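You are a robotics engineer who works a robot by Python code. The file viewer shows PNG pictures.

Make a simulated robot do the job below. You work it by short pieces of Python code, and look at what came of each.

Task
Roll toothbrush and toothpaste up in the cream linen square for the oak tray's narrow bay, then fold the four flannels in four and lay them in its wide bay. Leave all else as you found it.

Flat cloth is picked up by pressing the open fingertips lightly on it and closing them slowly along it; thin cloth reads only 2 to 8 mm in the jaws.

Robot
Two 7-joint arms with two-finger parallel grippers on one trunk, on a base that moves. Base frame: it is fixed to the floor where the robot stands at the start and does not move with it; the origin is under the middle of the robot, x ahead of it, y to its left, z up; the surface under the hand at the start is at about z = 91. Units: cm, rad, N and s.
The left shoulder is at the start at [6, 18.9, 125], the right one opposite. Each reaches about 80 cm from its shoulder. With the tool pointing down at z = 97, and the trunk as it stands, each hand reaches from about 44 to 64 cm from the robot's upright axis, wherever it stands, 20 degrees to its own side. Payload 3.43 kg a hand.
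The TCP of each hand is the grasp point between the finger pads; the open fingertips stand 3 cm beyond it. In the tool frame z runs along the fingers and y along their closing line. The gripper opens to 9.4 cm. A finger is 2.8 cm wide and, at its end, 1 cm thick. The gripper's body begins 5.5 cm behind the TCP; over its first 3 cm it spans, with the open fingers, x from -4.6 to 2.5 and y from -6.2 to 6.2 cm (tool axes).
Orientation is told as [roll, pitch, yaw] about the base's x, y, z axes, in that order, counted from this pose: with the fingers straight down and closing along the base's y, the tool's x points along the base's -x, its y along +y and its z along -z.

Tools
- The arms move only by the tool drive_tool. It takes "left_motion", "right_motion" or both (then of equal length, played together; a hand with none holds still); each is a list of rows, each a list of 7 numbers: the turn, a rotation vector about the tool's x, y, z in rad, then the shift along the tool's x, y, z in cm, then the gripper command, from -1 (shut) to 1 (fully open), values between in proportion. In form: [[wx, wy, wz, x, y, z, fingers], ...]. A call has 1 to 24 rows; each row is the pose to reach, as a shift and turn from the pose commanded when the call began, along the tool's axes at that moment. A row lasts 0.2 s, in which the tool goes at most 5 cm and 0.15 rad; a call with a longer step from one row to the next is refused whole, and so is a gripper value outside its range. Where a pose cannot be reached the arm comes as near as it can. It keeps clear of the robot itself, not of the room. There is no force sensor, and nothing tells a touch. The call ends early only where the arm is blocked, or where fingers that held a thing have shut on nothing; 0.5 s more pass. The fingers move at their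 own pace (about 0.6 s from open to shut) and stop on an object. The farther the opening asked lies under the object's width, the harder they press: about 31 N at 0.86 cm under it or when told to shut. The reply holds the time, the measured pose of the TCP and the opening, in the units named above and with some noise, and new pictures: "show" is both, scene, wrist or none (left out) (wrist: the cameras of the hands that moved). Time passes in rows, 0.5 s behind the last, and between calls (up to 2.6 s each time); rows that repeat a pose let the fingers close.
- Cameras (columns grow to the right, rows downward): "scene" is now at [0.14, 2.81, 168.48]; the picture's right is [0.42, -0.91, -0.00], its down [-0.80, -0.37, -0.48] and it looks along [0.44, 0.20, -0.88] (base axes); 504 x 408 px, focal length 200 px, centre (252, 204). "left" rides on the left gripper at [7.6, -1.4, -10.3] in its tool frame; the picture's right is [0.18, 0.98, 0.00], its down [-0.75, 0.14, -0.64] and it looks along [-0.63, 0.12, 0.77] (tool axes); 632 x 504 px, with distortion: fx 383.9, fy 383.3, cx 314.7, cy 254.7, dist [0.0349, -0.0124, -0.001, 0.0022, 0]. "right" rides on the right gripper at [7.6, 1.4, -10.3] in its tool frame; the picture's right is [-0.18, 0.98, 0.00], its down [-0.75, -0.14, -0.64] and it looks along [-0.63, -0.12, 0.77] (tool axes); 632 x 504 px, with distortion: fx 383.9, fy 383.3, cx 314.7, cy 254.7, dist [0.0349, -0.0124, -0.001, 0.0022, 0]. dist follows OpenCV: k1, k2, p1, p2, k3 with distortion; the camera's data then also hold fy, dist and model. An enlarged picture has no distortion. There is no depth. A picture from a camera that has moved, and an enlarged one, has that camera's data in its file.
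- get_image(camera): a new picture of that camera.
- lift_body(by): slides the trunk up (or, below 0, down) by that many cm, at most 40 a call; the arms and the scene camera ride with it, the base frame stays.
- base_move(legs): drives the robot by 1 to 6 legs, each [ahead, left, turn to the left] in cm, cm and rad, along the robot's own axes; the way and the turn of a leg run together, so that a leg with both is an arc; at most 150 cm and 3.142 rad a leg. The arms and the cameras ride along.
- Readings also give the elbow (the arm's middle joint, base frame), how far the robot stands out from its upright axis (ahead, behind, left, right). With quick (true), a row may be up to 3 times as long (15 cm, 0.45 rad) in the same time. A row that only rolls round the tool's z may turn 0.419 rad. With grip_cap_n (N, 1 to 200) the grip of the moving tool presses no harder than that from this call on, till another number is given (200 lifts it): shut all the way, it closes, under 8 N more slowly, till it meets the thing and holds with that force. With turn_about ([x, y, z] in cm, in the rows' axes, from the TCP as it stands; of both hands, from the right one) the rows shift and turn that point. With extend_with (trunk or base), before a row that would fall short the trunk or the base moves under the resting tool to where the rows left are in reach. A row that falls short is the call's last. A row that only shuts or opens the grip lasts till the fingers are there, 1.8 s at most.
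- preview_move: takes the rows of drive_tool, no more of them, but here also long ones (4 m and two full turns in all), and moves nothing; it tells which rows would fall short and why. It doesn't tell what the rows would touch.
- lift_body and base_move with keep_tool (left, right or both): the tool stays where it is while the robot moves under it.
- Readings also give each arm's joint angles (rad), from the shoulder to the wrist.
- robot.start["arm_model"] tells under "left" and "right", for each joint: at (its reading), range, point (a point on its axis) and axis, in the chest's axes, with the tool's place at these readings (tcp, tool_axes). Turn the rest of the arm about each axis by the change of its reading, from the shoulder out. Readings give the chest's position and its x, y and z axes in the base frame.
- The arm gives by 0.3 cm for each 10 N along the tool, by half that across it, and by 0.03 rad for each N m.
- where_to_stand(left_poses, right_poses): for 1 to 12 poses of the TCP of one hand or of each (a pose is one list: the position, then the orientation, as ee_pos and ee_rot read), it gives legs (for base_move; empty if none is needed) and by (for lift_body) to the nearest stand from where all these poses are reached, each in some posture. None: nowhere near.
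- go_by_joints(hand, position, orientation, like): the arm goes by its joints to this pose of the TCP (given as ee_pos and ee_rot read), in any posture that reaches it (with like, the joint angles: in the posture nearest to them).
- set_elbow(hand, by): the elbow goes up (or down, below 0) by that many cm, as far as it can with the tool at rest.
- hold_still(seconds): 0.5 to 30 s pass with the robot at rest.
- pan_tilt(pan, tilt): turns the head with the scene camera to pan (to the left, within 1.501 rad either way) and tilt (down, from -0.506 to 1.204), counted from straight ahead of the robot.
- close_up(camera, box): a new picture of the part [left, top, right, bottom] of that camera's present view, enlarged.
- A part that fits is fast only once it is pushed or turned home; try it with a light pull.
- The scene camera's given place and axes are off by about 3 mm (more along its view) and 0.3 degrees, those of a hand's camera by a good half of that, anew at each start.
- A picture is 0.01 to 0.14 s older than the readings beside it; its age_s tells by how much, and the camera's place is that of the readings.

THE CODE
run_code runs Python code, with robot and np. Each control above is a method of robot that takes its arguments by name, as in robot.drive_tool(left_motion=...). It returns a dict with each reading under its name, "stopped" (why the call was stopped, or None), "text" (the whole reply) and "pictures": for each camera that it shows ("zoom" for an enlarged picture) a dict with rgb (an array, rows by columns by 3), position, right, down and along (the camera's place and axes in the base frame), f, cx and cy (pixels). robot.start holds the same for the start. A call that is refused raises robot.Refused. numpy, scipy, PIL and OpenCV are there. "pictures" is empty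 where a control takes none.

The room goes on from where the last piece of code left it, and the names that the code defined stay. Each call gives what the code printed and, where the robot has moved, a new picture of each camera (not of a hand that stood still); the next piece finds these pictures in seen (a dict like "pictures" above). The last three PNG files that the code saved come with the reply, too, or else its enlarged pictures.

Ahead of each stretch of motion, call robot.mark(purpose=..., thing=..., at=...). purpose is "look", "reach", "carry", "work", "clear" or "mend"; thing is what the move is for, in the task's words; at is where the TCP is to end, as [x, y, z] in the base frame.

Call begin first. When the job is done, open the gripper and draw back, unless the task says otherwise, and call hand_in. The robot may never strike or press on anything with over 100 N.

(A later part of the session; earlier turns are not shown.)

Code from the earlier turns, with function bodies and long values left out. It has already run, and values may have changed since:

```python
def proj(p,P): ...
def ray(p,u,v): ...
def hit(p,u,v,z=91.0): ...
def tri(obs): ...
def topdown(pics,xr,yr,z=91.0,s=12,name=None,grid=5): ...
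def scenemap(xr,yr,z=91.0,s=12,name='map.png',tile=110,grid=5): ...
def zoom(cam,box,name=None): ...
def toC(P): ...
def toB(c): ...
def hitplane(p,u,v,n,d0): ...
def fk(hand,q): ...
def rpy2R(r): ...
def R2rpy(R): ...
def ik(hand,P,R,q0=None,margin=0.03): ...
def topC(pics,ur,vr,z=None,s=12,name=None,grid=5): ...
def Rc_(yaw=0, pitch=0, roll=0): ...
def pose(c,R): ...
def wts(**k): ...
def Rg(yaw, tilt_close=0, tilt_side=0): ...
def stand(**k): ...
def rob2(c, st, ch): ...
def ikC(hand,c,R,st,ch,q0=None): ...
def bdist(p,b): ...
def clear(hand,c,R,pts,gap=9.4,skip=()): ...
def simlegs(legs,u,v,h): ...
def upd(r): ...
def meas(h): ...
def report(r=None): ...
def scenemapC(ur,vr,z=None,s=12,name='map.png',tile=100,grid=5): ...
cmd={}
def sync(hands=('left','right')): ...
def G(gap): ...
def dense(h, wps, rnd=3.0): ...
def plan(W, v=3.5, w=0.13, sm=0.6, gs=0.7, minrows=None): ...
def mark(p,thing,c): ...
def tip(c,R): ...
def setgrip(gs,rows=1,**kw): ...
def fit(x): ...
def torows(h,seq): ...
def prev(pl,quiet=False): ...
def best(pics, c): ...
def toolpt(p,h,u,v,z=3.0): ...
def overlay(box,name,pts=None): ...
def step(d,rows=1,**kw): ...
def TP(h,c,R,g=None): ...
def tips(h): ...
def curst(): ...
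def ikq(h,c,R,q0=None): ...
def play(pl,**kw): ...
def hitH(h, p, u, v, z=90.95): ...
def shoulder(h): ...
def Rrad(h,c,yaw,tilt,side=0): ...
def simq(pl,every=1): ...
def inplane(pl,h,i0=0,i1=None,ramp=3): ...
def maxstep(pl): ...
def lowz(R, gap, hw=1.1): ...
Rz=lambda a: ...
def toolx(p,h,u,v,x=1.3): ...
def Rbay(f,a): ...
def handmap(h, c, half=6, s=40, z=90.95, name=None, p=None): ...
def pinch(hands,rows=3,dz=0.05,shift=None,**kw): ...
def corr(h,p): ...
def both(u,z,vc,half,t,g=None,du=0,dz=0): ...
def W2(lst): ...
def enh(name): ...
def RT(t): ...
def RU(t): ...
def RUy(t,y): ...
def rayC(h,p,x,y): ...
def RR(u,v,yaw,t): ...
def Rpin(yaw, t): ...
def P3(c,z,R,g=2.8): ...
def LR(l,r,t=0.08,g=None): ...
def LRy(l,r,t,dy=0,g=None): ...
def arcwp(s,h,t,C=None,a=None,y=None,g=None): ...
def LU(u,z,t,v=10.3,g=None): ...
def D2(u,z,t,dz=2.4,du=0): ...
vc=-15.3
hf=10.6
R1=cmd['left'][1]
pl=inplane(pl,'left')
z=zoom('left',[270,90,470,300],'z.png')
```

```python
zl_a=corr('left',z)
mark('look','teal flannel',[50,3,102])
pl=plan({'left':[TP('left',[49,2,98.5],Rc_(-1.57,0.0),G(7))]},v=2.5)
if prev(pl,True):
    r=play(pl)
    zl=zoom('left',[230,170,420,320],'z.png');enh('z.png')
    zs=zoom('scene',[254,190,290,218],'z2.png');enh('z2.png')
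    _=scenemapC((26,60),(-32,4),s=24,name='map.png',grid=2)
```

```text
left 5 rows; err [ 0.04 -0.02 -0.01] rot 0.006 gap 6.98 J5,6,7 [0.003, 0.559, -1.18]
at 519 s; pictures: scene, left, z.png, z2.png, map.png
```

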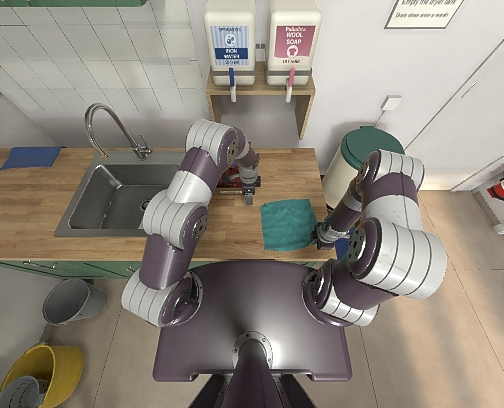

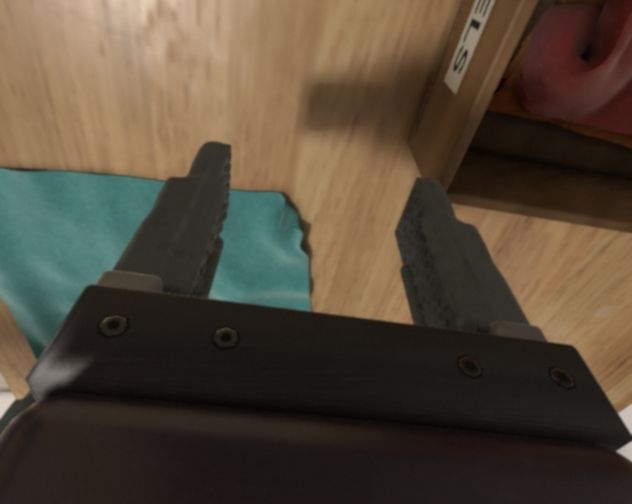

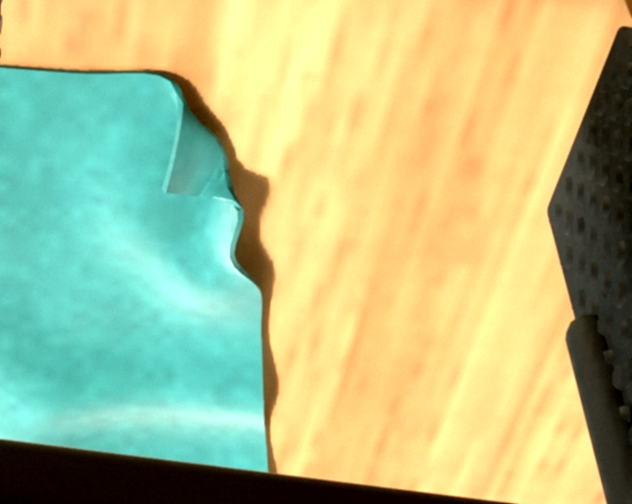

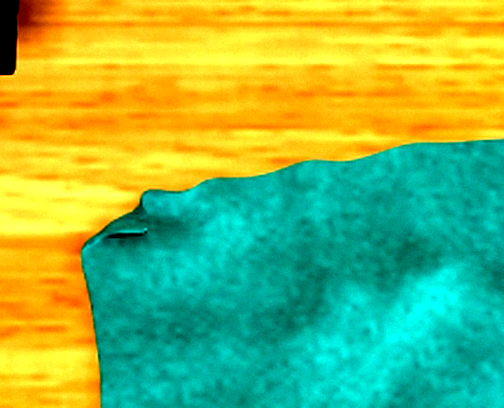

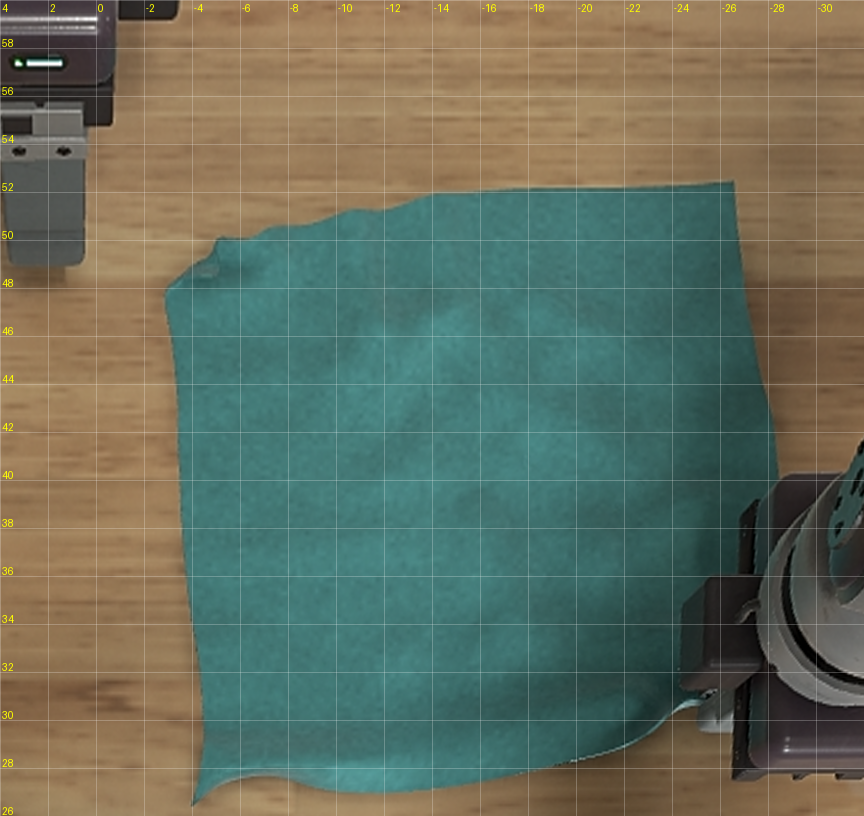

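```python
Rs_=Rc_(-np.pi/2+0.6,0.0)
mark('work','teal flannel',[51.6,-1.9,94])
def S(u,v,z,g=None): return TP('left',[u,v,z],Rs_,g)
pl=plan({'left':[S(46.5,-5.5,94.5,G(0.4)),S(46.3,-6.9,91.9,G(0.4)),S(46.8,-6.4,91.15),S(48.6,-4.75,91.1),S(49.6,-3.85,90.85),S(51.4,-2.2,90.85),S(51.8,-1.9,93.5),S(47,0,98.5,G(2.8))]},v=[2.2,1.6,0.8,0.8,0.7,0.8,1.5,2.5],gs=0.5,sm=0.4)
if prev(pl,True):
    r=play(pl)
    _=scenemapC((24,60),(-32,4),s=24,name='map.png',grid=2)
```

```text
left 22 rows; err [ 0.02 -0.03  0.  ] rot 0.002 gap 2.82 J5,6,7 [0.003, 0.532, -0.517]
at 524 s; pictures: scene, left, map.png
```

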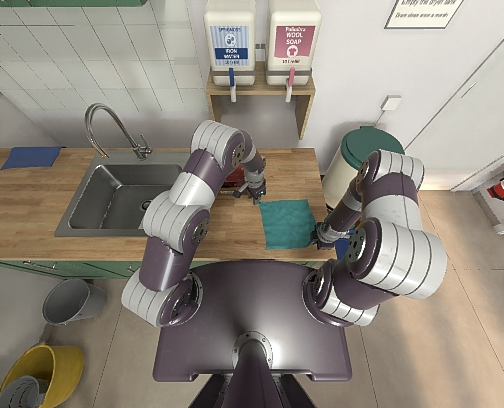

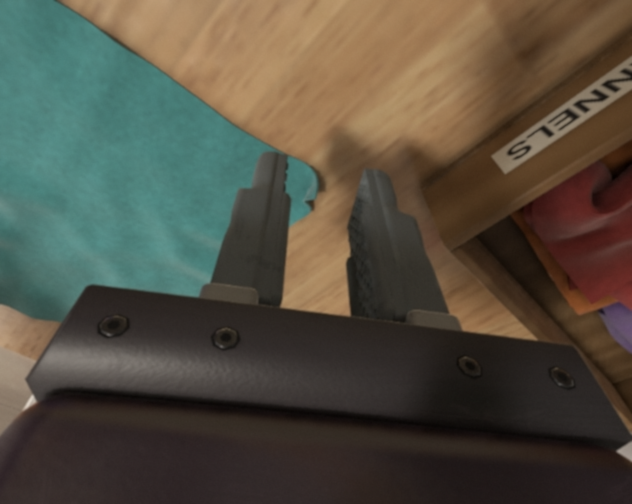

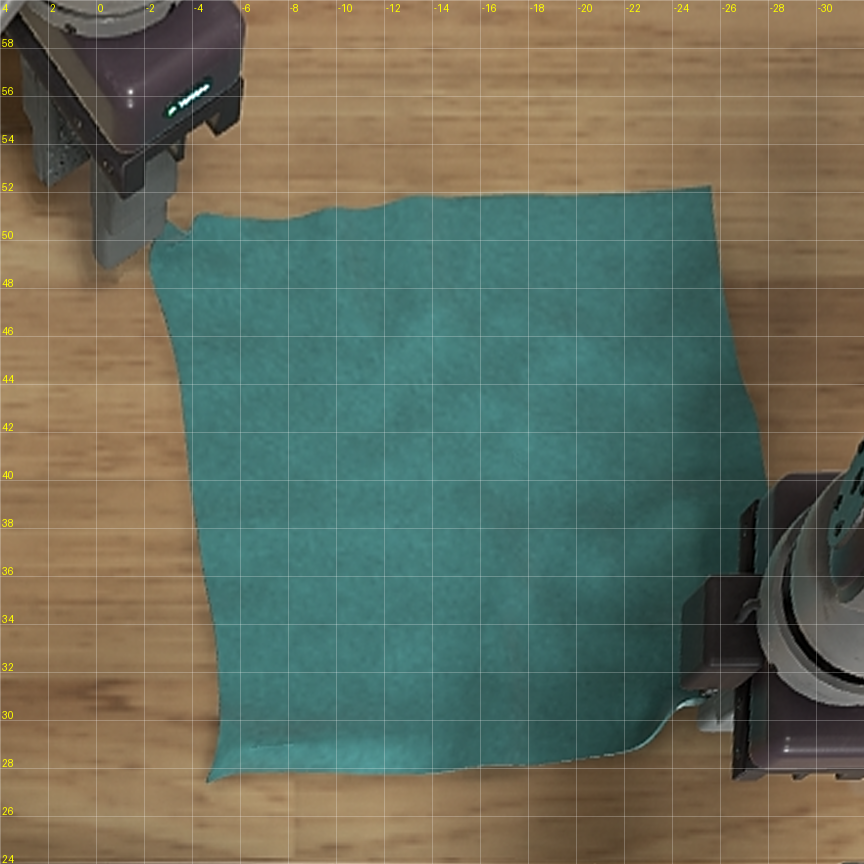

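```python
cl=[28.75,-6.5]
RLp=Rrad('left',cl,-np.pi/2+0.08,0.04)
mark('reach','teal flannel',[cl[0],cl[1],94])
pl=plan({'left':[TP('left',[31,-5.5,97],RLp,G(2.8)),TP('left',cl+[93.2],RLp,G(2.8))]},v=[3.5,2])
pl=inplane(pl,'left')
if prev(pl,True):
    r=play(pl)
    handmap('left',(29,-6),half=4,s=70,z=91.1,name='h1.png')
```

```text
left 9 rows; err [-0.05 -0.04 -0.03] rot 0.005 gap 2.82 J5,6,7 [-0.04, 0.059, -0.572]
at 526 s; pictures: scene, left, h1.png
```

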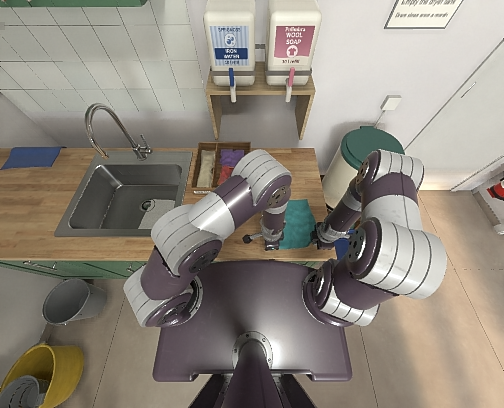

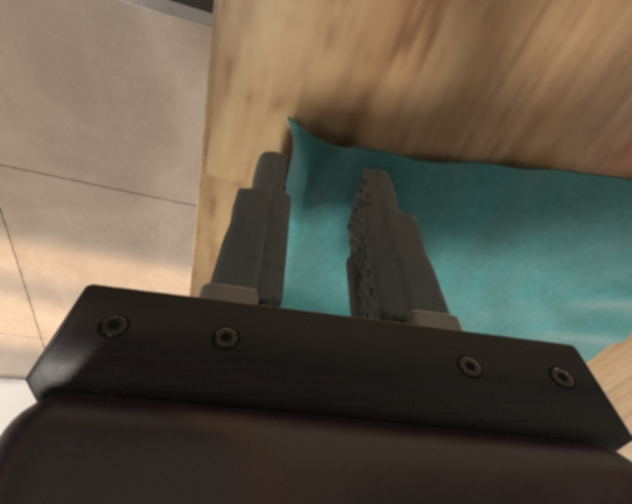

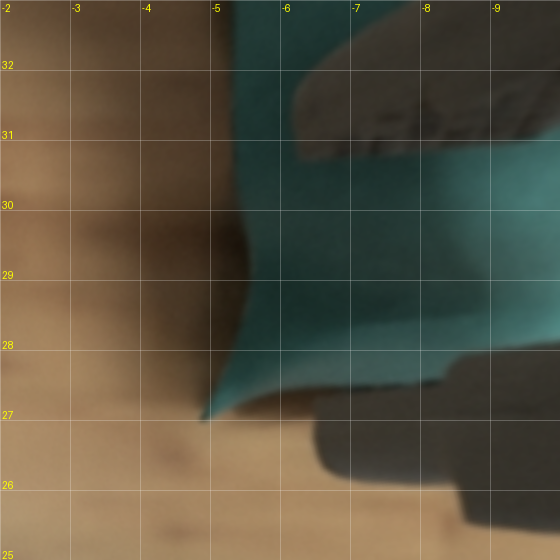

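```python
cl=[28.25,-6.65];RLp=Rrad('left',cl,-np.pi/2+0.1,0.04)
pl=plan({'left':[TP('left',cl+[92.4],RLp,G(2.8)),TP('left',cl+[91.5],RLp,G(2.8)),TP('left',cl+[90.68],RLp,G(2.8))]},v=[1,1,0.6],sm=0.4)
pl=inplane(pl,'left');r=play(pl)
r=pinch(['left'],rows=3,dz=0.0,shift={'left':[0.8,0.0,0.0]},grip_cap_n=25)
z=zoom('left',[230,90,420,280],'z.png');enh('z.png');print(tips('left'),tips('right'))
```

```text
left 5 rows; err [-0.02 -0.07  0.24] rot 0.006 gap 2.78 J5,6,7 [-0.103, 0.035, -0.475]
left 4 rows; err [-0.1  -0.11  0.28] rot 0.01 gap 0.26 J5,6,7 [-0.112, 0.052, -0.482]
[28.96 -6.74 90.96] [ 30.28 -25.89  92.13]
at 528 s; pictures: scene, left, z.png
```

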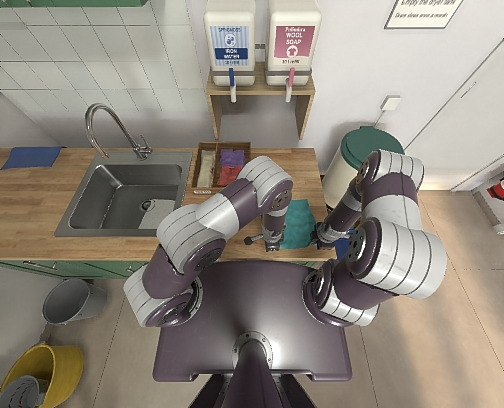

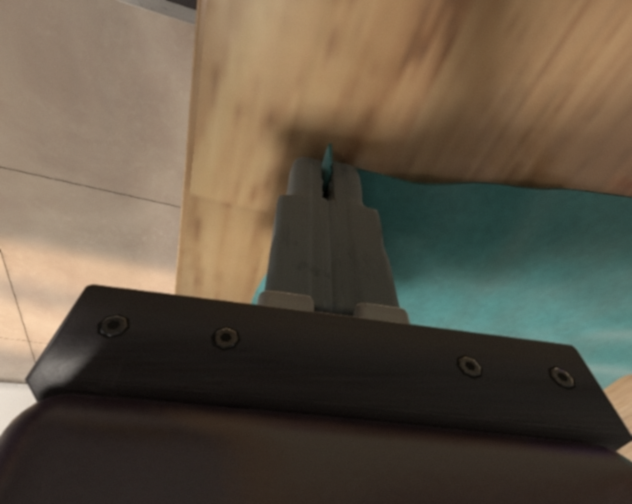

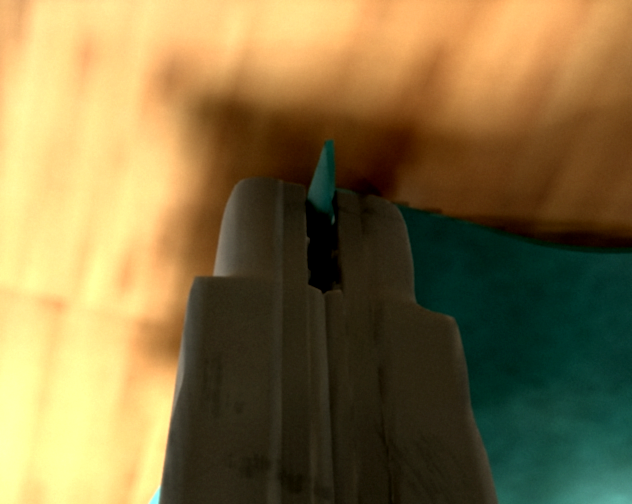

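```python
hf=10.45;vc=14.5
mark('work','teal flannel',[33,vc+hf,118.8])
pl=plan(W2([both(32,97,-16,hf-0.3,.05,du=-0.4),both(36,109,-14,hf,.05),both(36,117,-6,hf,.02),both(33.5,116.5,8,hf,-.08),both(33,116,vc,hf,-.12)]),v=[2.2,3,3,3,2])
pl=inplane(inplane(pl,'left'),'right')
if prev(pl,True):
    r=play(pl)
print(tips('left'),tips('right'))
```

```text
21 rows: right hand would fall short: row 7, 8, 9, 10, 11, 12, 13, 14, 15, 16, 17, 18, 19, 20, 21 (row 7: joint 4 at its end (1 is at the shoulder); short by 2.9 cm and 0.0 rad; no clear posture reaches the last pose from here; it does with the base -7.1 cm ahead and 7.1 to the left; it does with the tool turned by [0.297, 0.419, -0.052] rad about the base axes; with extend_with the robot looks for a place from which the rows are in reach)
[28.96 -6.74 90.96] [ 30.28 -25.89  92.13]
at 528 s; pictures: scene
```

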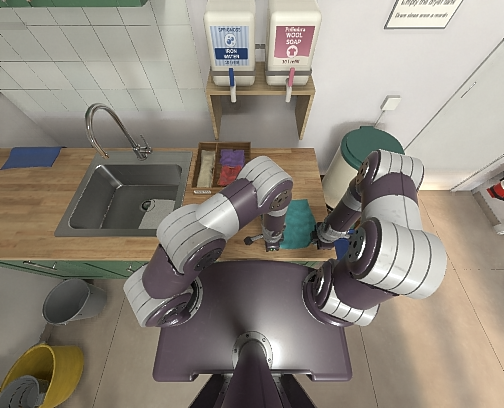

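```python
zs=zoom('scene',[165,195,260,250],'z2.png');enh('z2.png')
zl=zoom('left',[220,0,460,220],'z.png');enh('z.png');zr=zoom('right',[170,0,410,220],'z3.png');enh('z3.png')
```

```text
at 528 s; pictures: z2.png, z.png, z3.png
```

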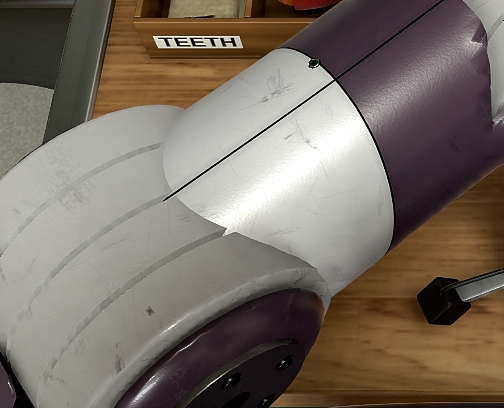

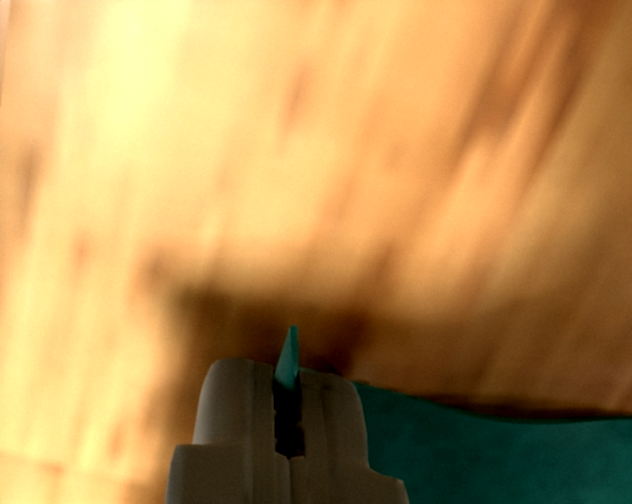

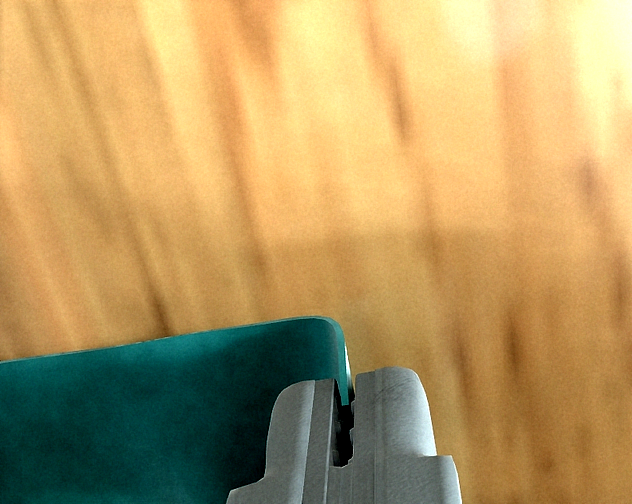

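```python
pl=plan(W2([both(35,96,-16,hf-0.3,.05,du=-0.4),both(42,106,-15,hf,.03),both(42,116.5,-8,hf,.0),both(35,116.8,7,hf,-.08),both(33,116,vc,hf,-.12)]),v=[2.2,3,3,3,2])
pl=inplane(inplane(pl,'left'),'right')
ok=prev(pl,True)
if ok:
    r=play(pl)
print(tips('left'),tips('right'))
```

```text
left 23 rows; err [-0.01  0.03 -0.03] rot 0.003 gap 0.26 J5,6,7 [0.0, 0.785, -1.77]
right 23 rows; err [-0.1  -0.14  0.05] rot 0.007 gap 0.19 J5,6,7 [0.003, 0.841, -0.855]
[ 32.99  24.98 115.97] [ 32.91   3.92 116.05]
at 536 s; pictures: scene, right, left
```

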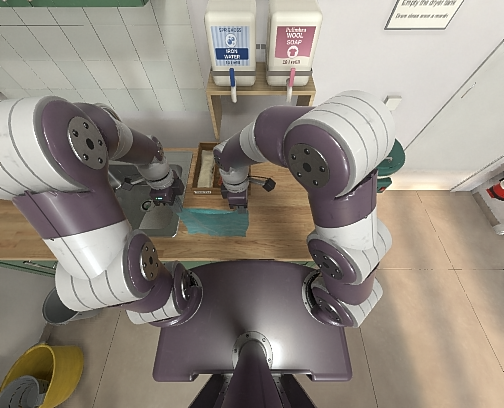

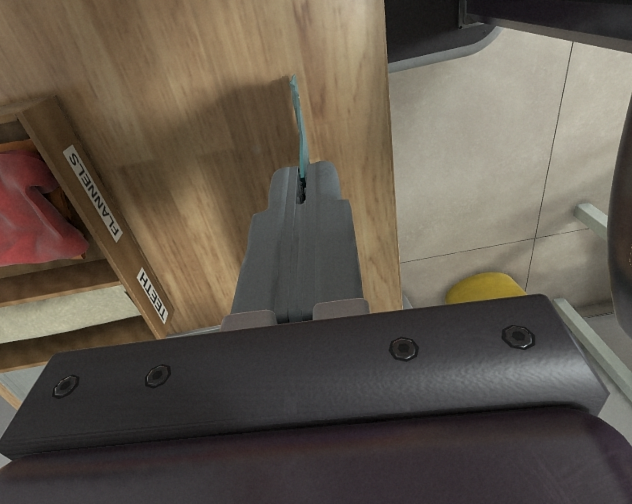

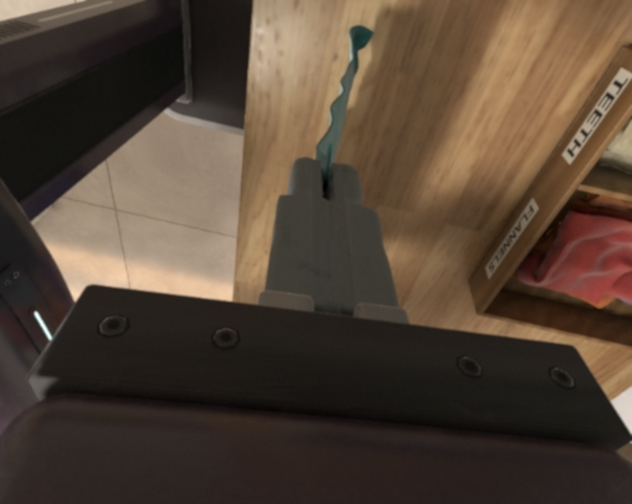

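```python
mark('work','teal flannel',[51.8,vc+hf,105.5])
pl=plan(W2([both(33.6,115.4,vc,hf,-.12),both(36,114.0,vc,hf,-.12),both(39.5,112.3,vc,hf,-.1),both(43.5,110.2,vc,hf,-.06),both(47,107.6,vc,hf,-.03),both(50,104.8,vc,hf,0),both(51.8,102.5,vc,hf,.02)]),v=1.7)
if prev(pl,True):
    r=play(pl)
    _=scenemapC((28,58),(-4,34),s=22,name='map.png',grid=2)
```

```text
left 15 rows; err [ 0.07 -0.07 -0.06] rot 0.005 gap 0.26 J5,6,7 [0.002, 0.6, -1.688]
right 15 rows; err [-0.11 -0.1   0.09] rot 0.01 gap 0.19 J5,6,7 [0.009, 0.67, -1.114]
at 539 s; pictures: scene, right, left, map.png
```

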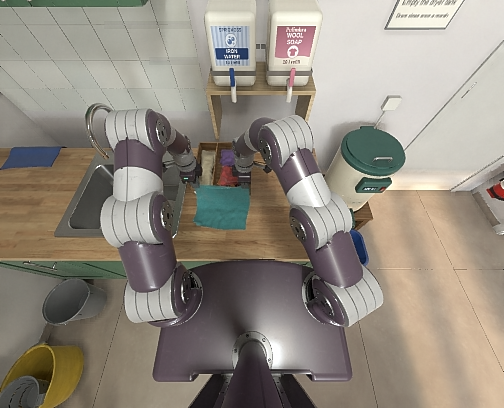

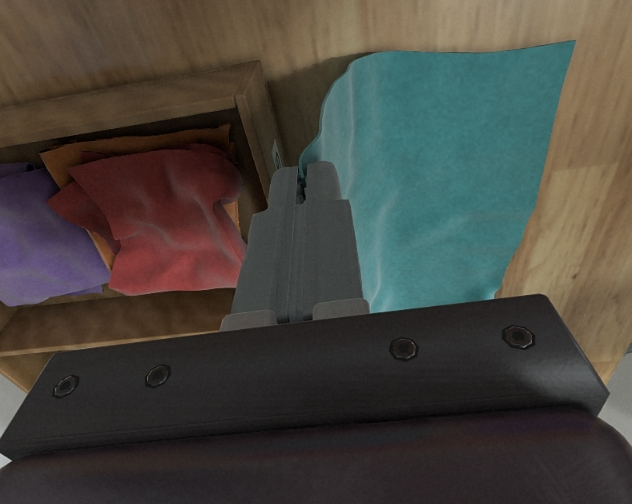

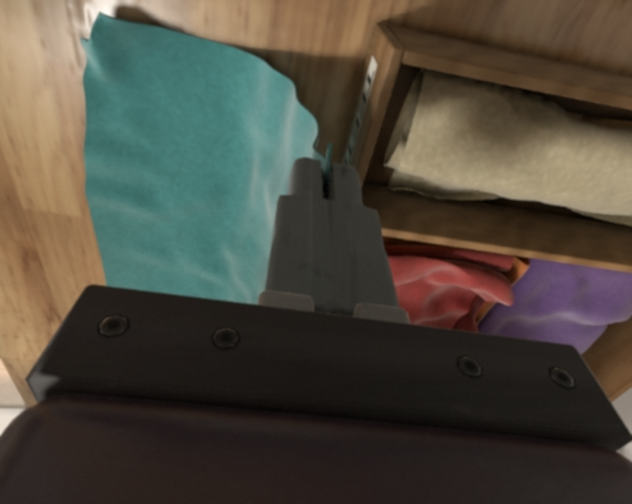

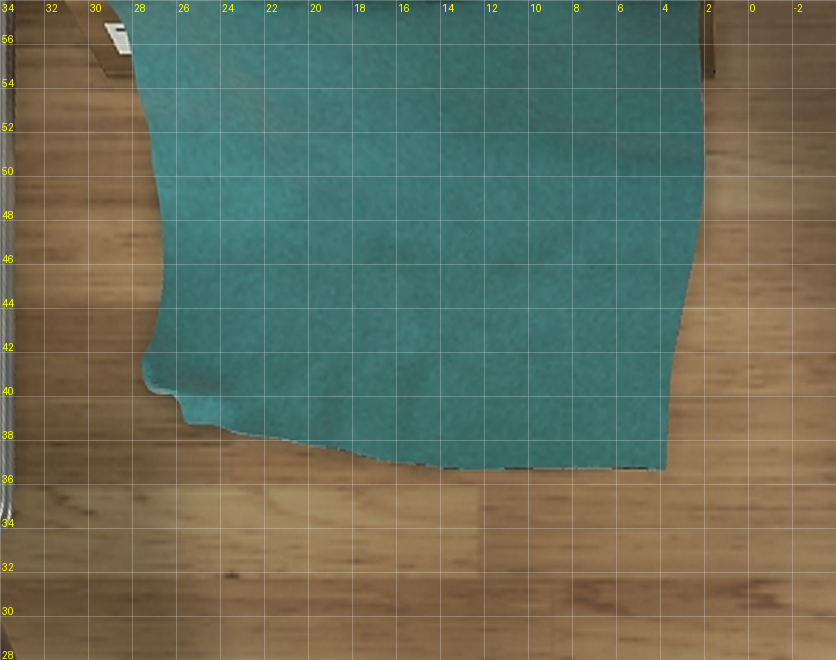

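```python
vl,vr=24.6,3.85
mark('work','teal flannel',[38.4,vl,94.8])
pl=plan(W2([LRy([49,24.8,100.9],[48,vr,101.0],.12,-.04),LRy([43.4,vl,97.2],[41.6,vr,97.2],.35,-.08),LRy([40.6,vl,93.6],[38.6,vr,93.4],.55,-.1),LRy([39.8,vl,92.6],[37.8,vr,92.3],.55,-.1)]),v=1.8,w=0.1)
pl=inplane(inplane(pl,'left'),'right')
if prev(pl,True):
    r=play(pl)
    z=zoom('left',[130,0,560,340],'z.png');enh('z.png');z=zoom('right',[70,0,500,340],'z3.png');enh('z3.png')
    _=scenemapC((28,58),(-4,34),s=22,name='map.png',grid=2)
```

```text
left 12 rows; err [-0.06 -0.05 -0.04] rot 0.006 gap 0.26 J5,6,7 [0.009, -0.845, -1.824]
right 12 rows; err [ 0.   -0.04  0.1 ] rot 0.005 gap 0.19 J5,6,7 [-0.009, -0.824, -0.836]
at 542 s; pictures: scene, right, left, z.png, z3.png, map.png
```

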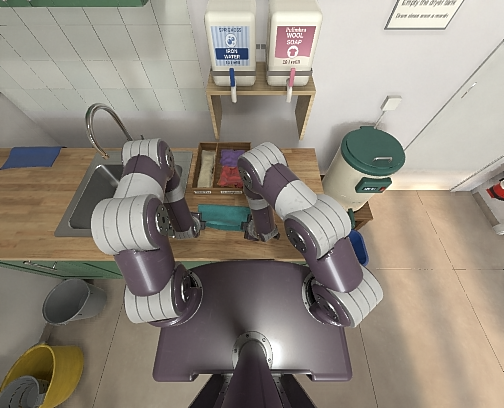

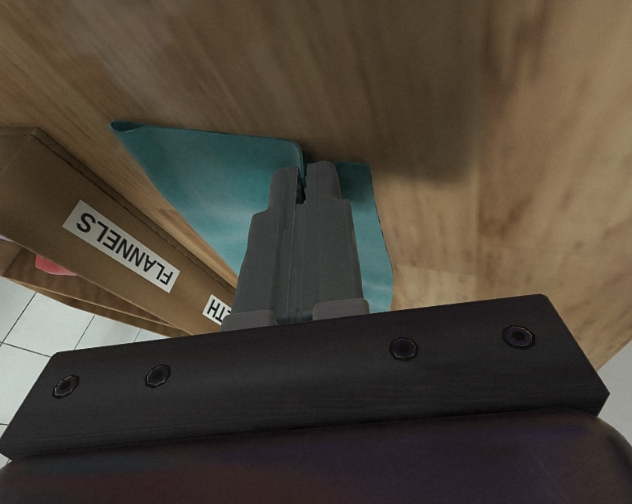

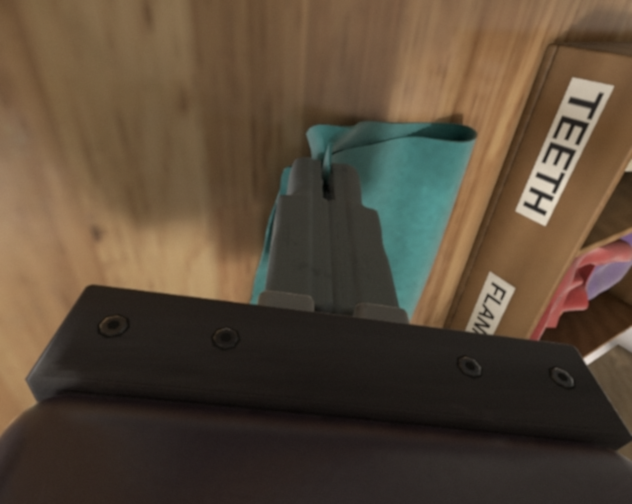

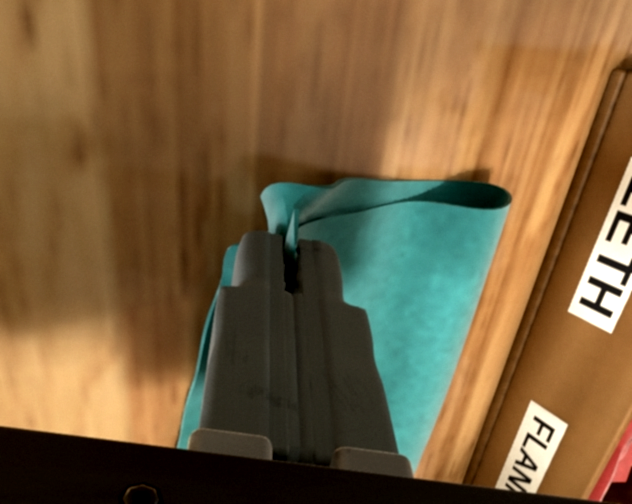

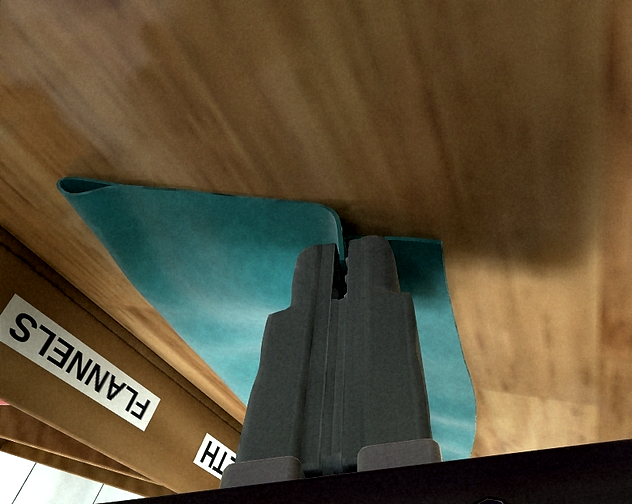

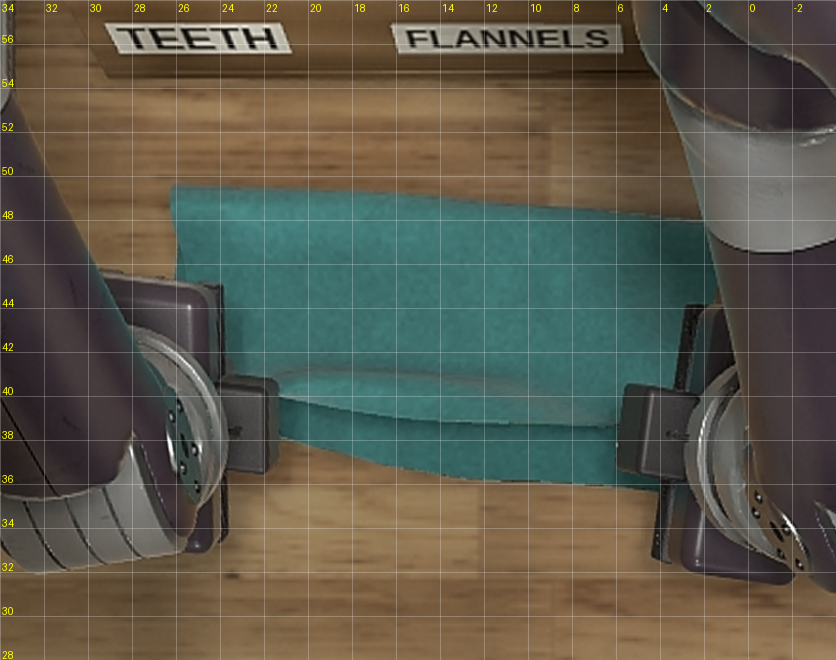

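```python
mark('clear','teal flannel',[42,27,100])
pl=plan(W2([LRy([39.9,vl,92.4],[37.1,vr+0.1,92.2],.55,-.12)]),v=0.8,sm=0.4)
pl=inplane(inplane(pl,'left'),'right');r=play(pl)
w3={'left':TP('left',[38,27,98],Rrad('left',[38,27],-1.2,.25),G(2.8)),'right':TP('right',[35,-2,100],Rrad('right',[35,-2],np.pi/2,.3),G(2.8))}
w4={'left':TP('left',[43.5,27.5,98],Rc_(-0.08,0,-0.05),G(2.8)),'right':TP('right',[39,-24,108],Rrad('right',[39,-24],np.pi/2,.08),G(2.8))}
pl=plan(W2([LRy([39.6,vl,92.6],[36.9,vr+0.1,92.4],.55,-.12,G(1.6)),LRy([37.1,vl+0.3,93.5],[34.5,vr+0.2,93.3],.55,-.12,G(1.8)),w3,w4]),v=[1,1.4,3,4],gs=0.6,minrows=[3,1,1,1])
pl=inplane(inplane(pl,'left',0,len(pl['left'])-4),'right')
if prev(pl,True):
    r=play(pl)
    _=scenemapC((30,58),(-4,34),s=24,name='map.png',grid=2)
    handmap('left',(44,25.5),half=7,s=50,z=91.2,name='h1.png')
```

```text
left 2 rows; err [-0.   -0.03  0.02] rot 0.004 gap 0.26 J5,6,7 [0.016, -0.846, -1.841]
right 2 rows; err [-0.07  0.03  0.1 ] rot 0.006 gap 0.19 J5,6,7 [0.0, -0.855, -0.803]
20 rows: right hand would fall short: row 17, 19, 20 (row 17: joint 4 at its end (1 is at the shoulder); short by 1.6 cm and 0.017 rad; another posture of the arm reaches the last pose; with extend_with the robot looks for a place from which the rows are in reach)
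at 543 s; pictures: scene, right
```

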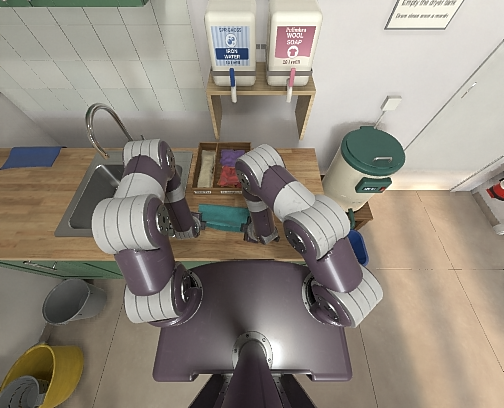

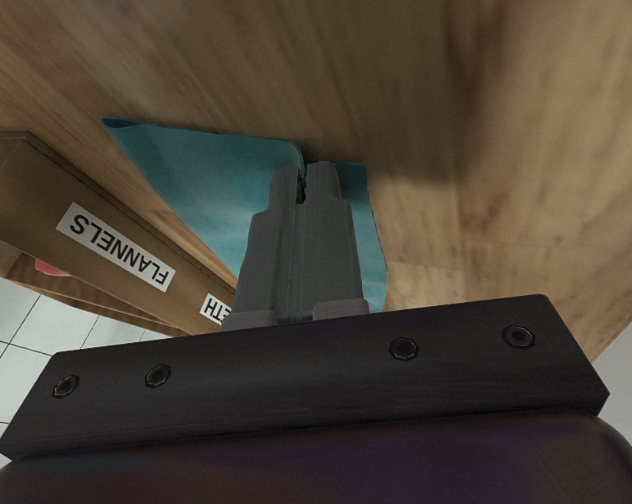

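```python
w3['right']=TP('right',[36,-1,100],Rrad('right',[36,-1],np.pi/2,.2),G(2.8))
w4['right']=TP('right',[45,-23,107],Rrad('right',[45,-23],np.pi/2,.03),G(2.8))
pl=plan(W2([LRy([39.6,vl,92.6],[36.9,vr+0.1,92.4],.55,-.12,G(1.6)),LRy([37.1,vl+0.3,93.5],[34.5,vr+0.2,93.3],.55,-.12,G(1.8)),w3,w4]),v=[1,1.4,3,4],gs=0.6,minrows=[3,1,1,1])
pl=inplane(inplane(pl,'left',0,len(pl['left'])-4),'right')
report()
if prev(pl,True):
    r=play(pl)
    _=scenemapC((30,58),(-4,34),s=24,name='map.png',grid=2)
    handmap('left',(44,25.5),half=7,s=50,z=91.2,name='h1.png')
```

```text
t=542.8 stop=None base=[1.93 0.68],-0.003 chest z=129.07
 left: [39.2  24.33 95.21] z[ 0.52  0.08 -0.85] x[0.08 0.99 0.14] gap 0.26 q[ 0.14  0.62  0.88  1.94  0.02 -0.85 -1.84] el[ 33.    23.15 139.7 ]
 right: [35.78  3.04 94.86] z[ 0.42  0.32 -0.85] x[-0.03 -0.93 -0.36] gap 0.19 q[-0.65  0.89  0.47  2.09  0.   -0.85 -0.8 ] el[ 30.75  -0.82 139.19]
20 rows: right hand would fall short: row 14, 15, 16, 17, 18, 19, 20 (row 14: the arm can't take that pose from this posture; short by 1.1 cm and 0.017 rad; another posture of the arm reaches the last pose; with extend_with the robot looks for a place from which the rows are in reach)
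at 543 s; pictures: scene
```

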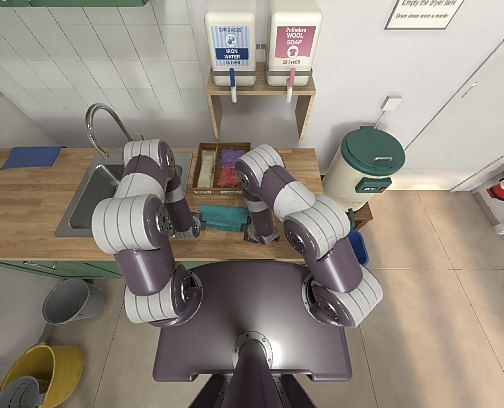

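```python
def relplan(r3,r4):
    w3['right']=TP('right',r3[:3],Rrad('right',r3[:2],np.pi/2,r3[3]),G(2.8));w4['right']=TP('right',r4[:3],Rrad('right',r4[:2],np.pi/2,r4[3]),G(2.8))
    pl=plan(W2([LRy([39.6,vl,92.6],[36.9,vr+0.1,92.4],.55,-.12,G(1.6)),LRy([37.1,vl+0.3,93.5],[34.5,vr+0.2,93.3],.55,-.12,G(1.8)),w3,w4]),v=[1,1.4,3,4],gs=0.6,minrows=[3,1,1,1])
    return inplane(inplane(pl,'left',0,len(pl['left'])-4),'right')
res={}
for k,(r3,r4) in enumerate([([36,3,100,.3],[46,-22,108,.03]),([37,1,100,.45],[52,-22,108,.5]),([36,3,101,.1],[44,-22,109,.0]),([38,0,101,.4],[50,-20,108,.2])]):
    res[k]=relplan(r3,r4);print(k,prev(res[k],True))
```

```text
20 rows: right hand would fall short: row 15, 16, 17, 18, 19, 20 (row 15: the arm can't take that pose from this posture; short by 2.3 cm and 0.035 rad; another posture of the arm reaches the last pose; with extend_with the robot looks for a place from which the rows are in reach)
0 False
1 True
2 True
20 rows: right hand would fall short: row 16, 17, 18, 19, 20 (row 16: the arm can't take that pose from this posture; short by 0.4 cm and 0.0 rad; another posture of the arm reaches the last pose; with extend_with the robot looks for a place from which the rows are in reach)
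3 False
at 543 s; pictures: scene
```

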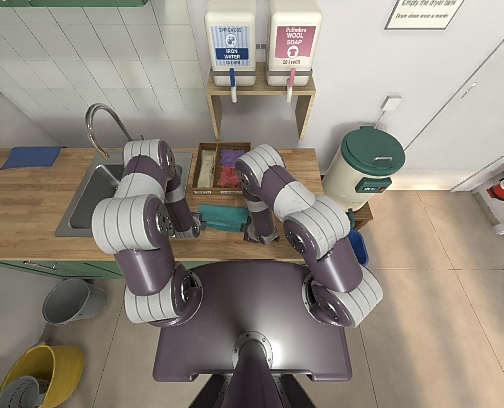

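```python
mark('clear','teal flannel',[43.5,27.5,101])
r=play(res[2])
_=scenemapC((30,58),(-4,34),s=24,name='map.png',grid=2)
handmap('left',(44,25.5),half=7,s=50,z=91.2,name='h1.png')
```

```text
left 20 rows; err [ 0.01  0.03 -0.08] rot 0.006 gap 2.72 J5,6,7 [0.131, 0.339, -0.45]
right 20 rows; err [-0.14 -0.02  0.02] rot 0.007 gap 2.69 J5,6,7 [0.01, 0.513, -1.695]
at 548 s; pictures: scene, right, left, map.png, h1.png
```

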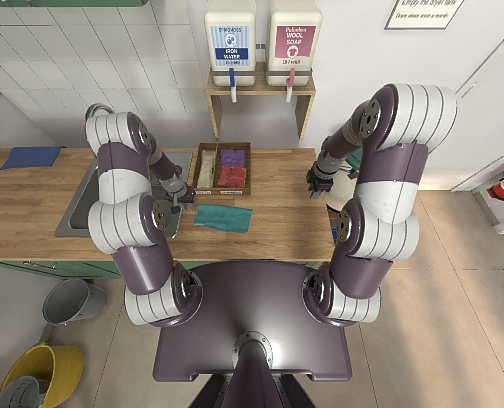

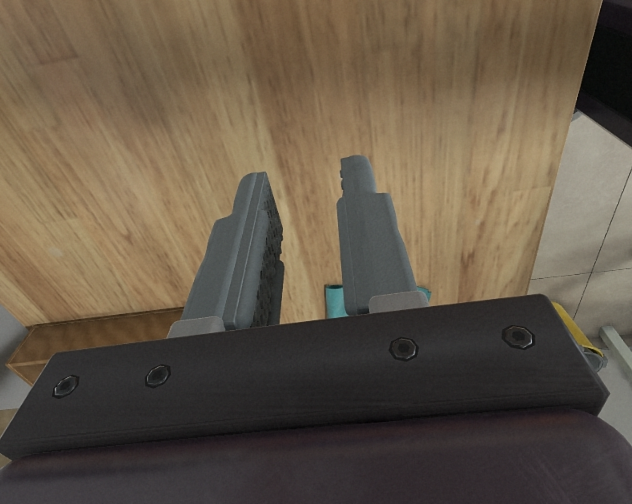

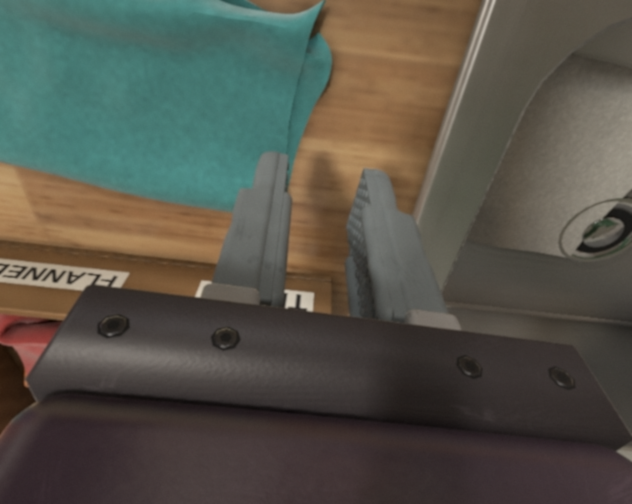

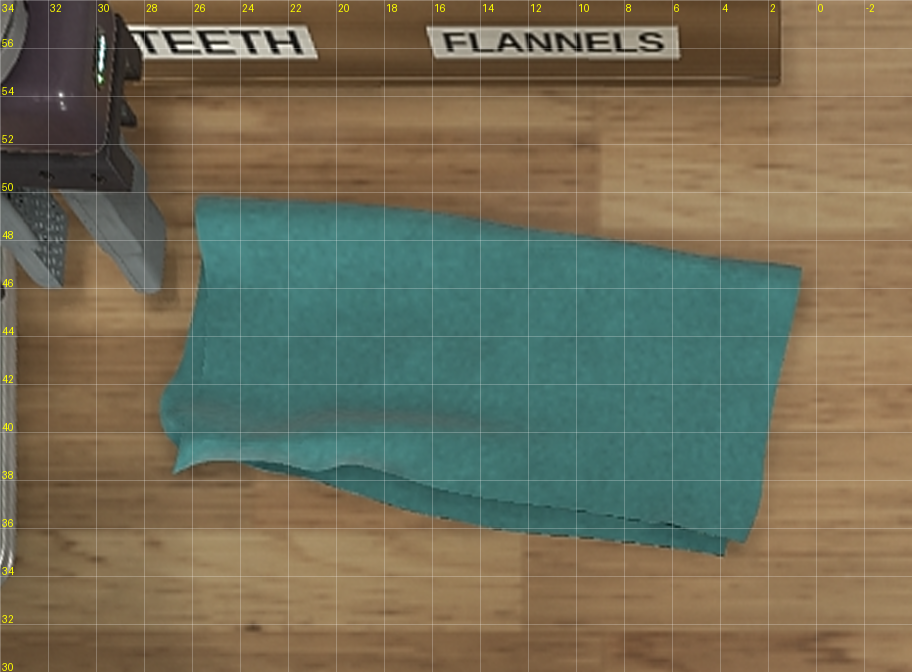

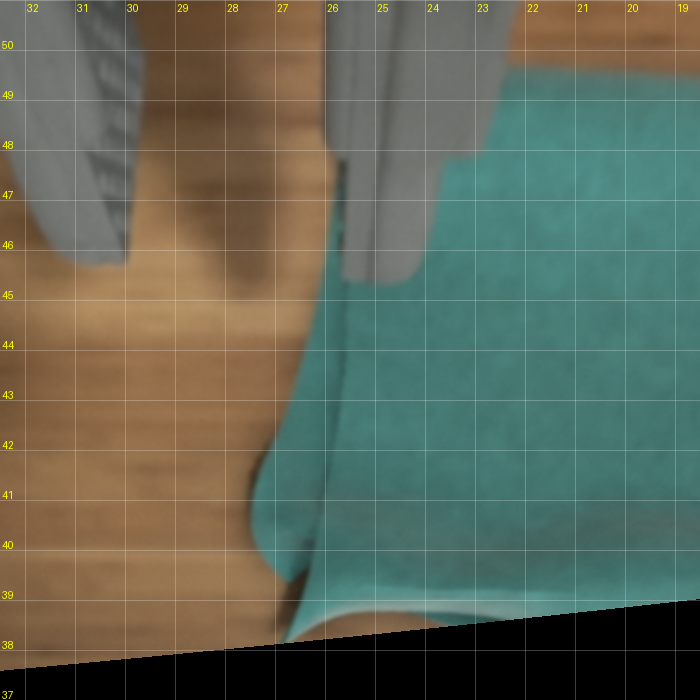

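```python
yS=-0.135;aS=np.array([np.sin(0.135),np.cos(0.135)])
Rp=Rpin(yS,0.05);c=np.array([43.9,25.2])
mark('reach','teal flannel',[c[0],c[1],94])
pl=plan({'left':[TP('left',[c[0],c[1]+0.1,92.8],Rp,G(3.2)),TP('left',[c[0],c[1],91.5],Rp,G(3.2)),TP('left',[c[0],c[1],90.7],Rp,G(3.2))]},v=[2.2,1.2,0.6])
r=play(pl);print(tips('left'))
z=zoom('left',[230,90,420,280],'z0.png');enh('z0.png')
mark('work','teal flannel',[43.8,24,94])
r=pinch(['left'],rows=4,dz=-0.03,shift={'left':[-1.15*aS[0],-1.15*aS[1],0]},grip_cap_n=40)
z=zoom('left',[250,70,440,230],'z.png');enh('z.png');print(tips('left'))
zs=zoom('scene',[186,198,226,230],'z2.png');enh('z2.png')
```

```text
left 7 rows; err [-0.05  0.    0.21] rot 0.008 gap 3.04 J5,6,7 [0.202, 0.227, -0.515]
[43.87 25.22 90.91]
left 5 rows; err [0.12 0.12 0.32] rot 0.006 gap 0.32 J5,6,7 [0.215, 0.22, -0.497]
[43.88 24.19 90.99]
at 552 s; pictures: scene, left, z0.png, z.png, z2.png
```

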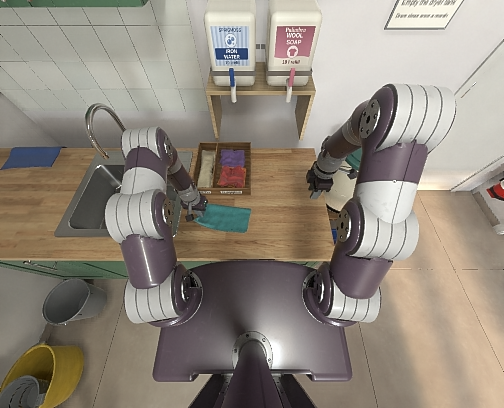

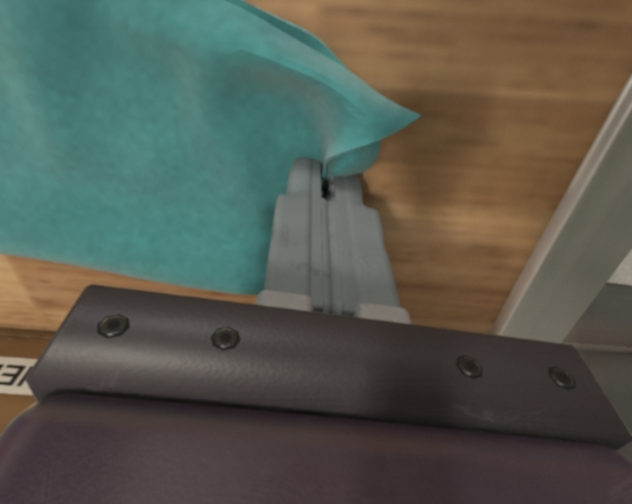

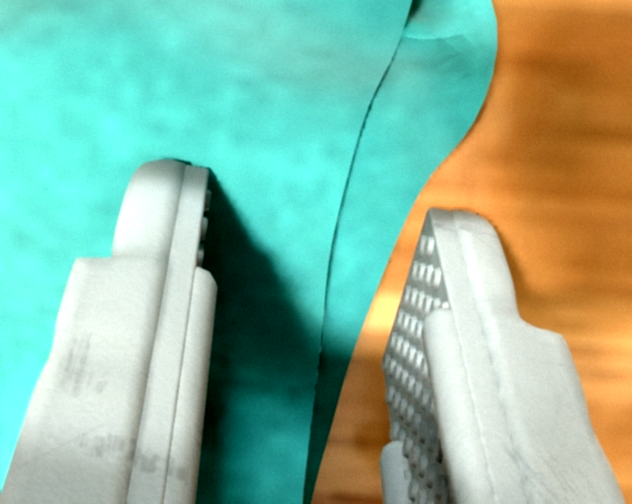

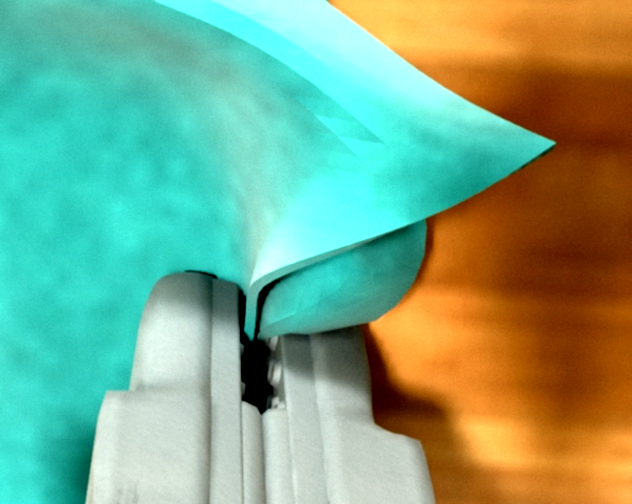

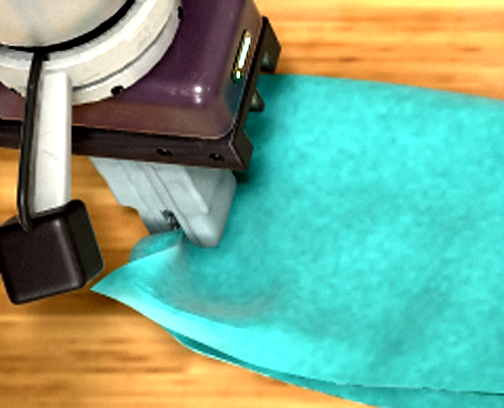

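```python
C0=np.array([42.55,13.95])
mark('work','teal flannel',[43.7,22.7,99])
pl=plan({'left':[arcwp(10.2,2.2,.15),arcwp(9.2,5.2,.2)]},v=1.7,w=0.1)
if prev(pl,True):
    r=play(pl)
    z=zoom('left',[200,0,500,240],'z.png');enh('z.png')
    zs=zoom('scene',[186,192,256,240],'z2.png');enh('z2.png')
```

```text
left 5 rows; err [-0.08  0.02 -0.07] rot 0.008 gap 0.29 J5,6,7 [0.471, 0.417, -0.792]
at 553 s; pictures: scene, left, z.png, z2.png
```

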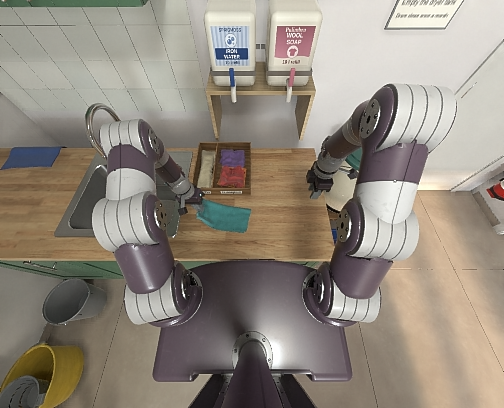

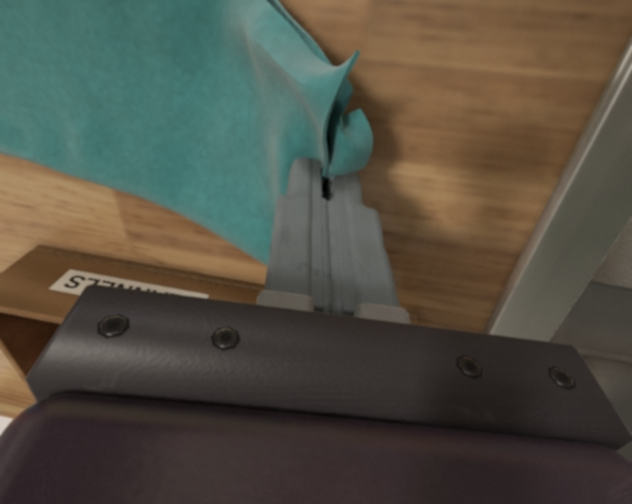

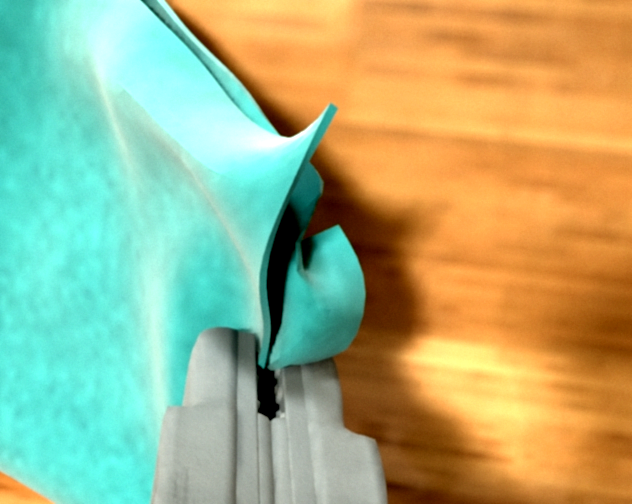

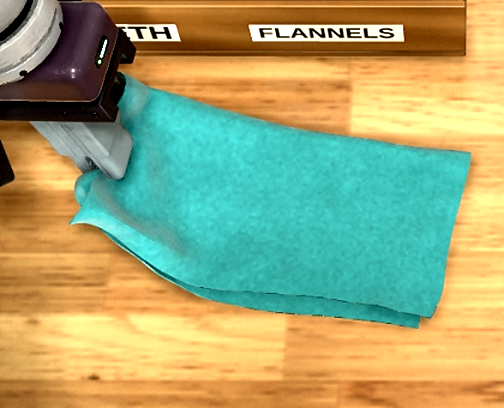

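```python
mark('work','teal flannel',[41.3,5,98])
pl=plan({'left':[arcwp(5.8,8.9,.15),arcwp(0.6,10.3,-.05),arcwp(-4.7,9.0,-.25),arcwp(-8.2,5.8,-.42),arcwp(-9.8,3.8,-.55)]},v=1.8,w=0.1)
if prev(pl,True):
    r=play(pl)
    z=zoom('left',[140,0,540,320],'z.png');enh('z.png')
    handmap('left',(41,7),half=9,s=40,z=91.4,name='h1.png')
```

```text
left 16 rows; err [-0.02 -0.   -0.06] rot 0.004 gap 0.29 J5,6,7 [-0.646, 0.826, 1.119]
at 557 s; pictures: scene, left, z.png, h1.png
```

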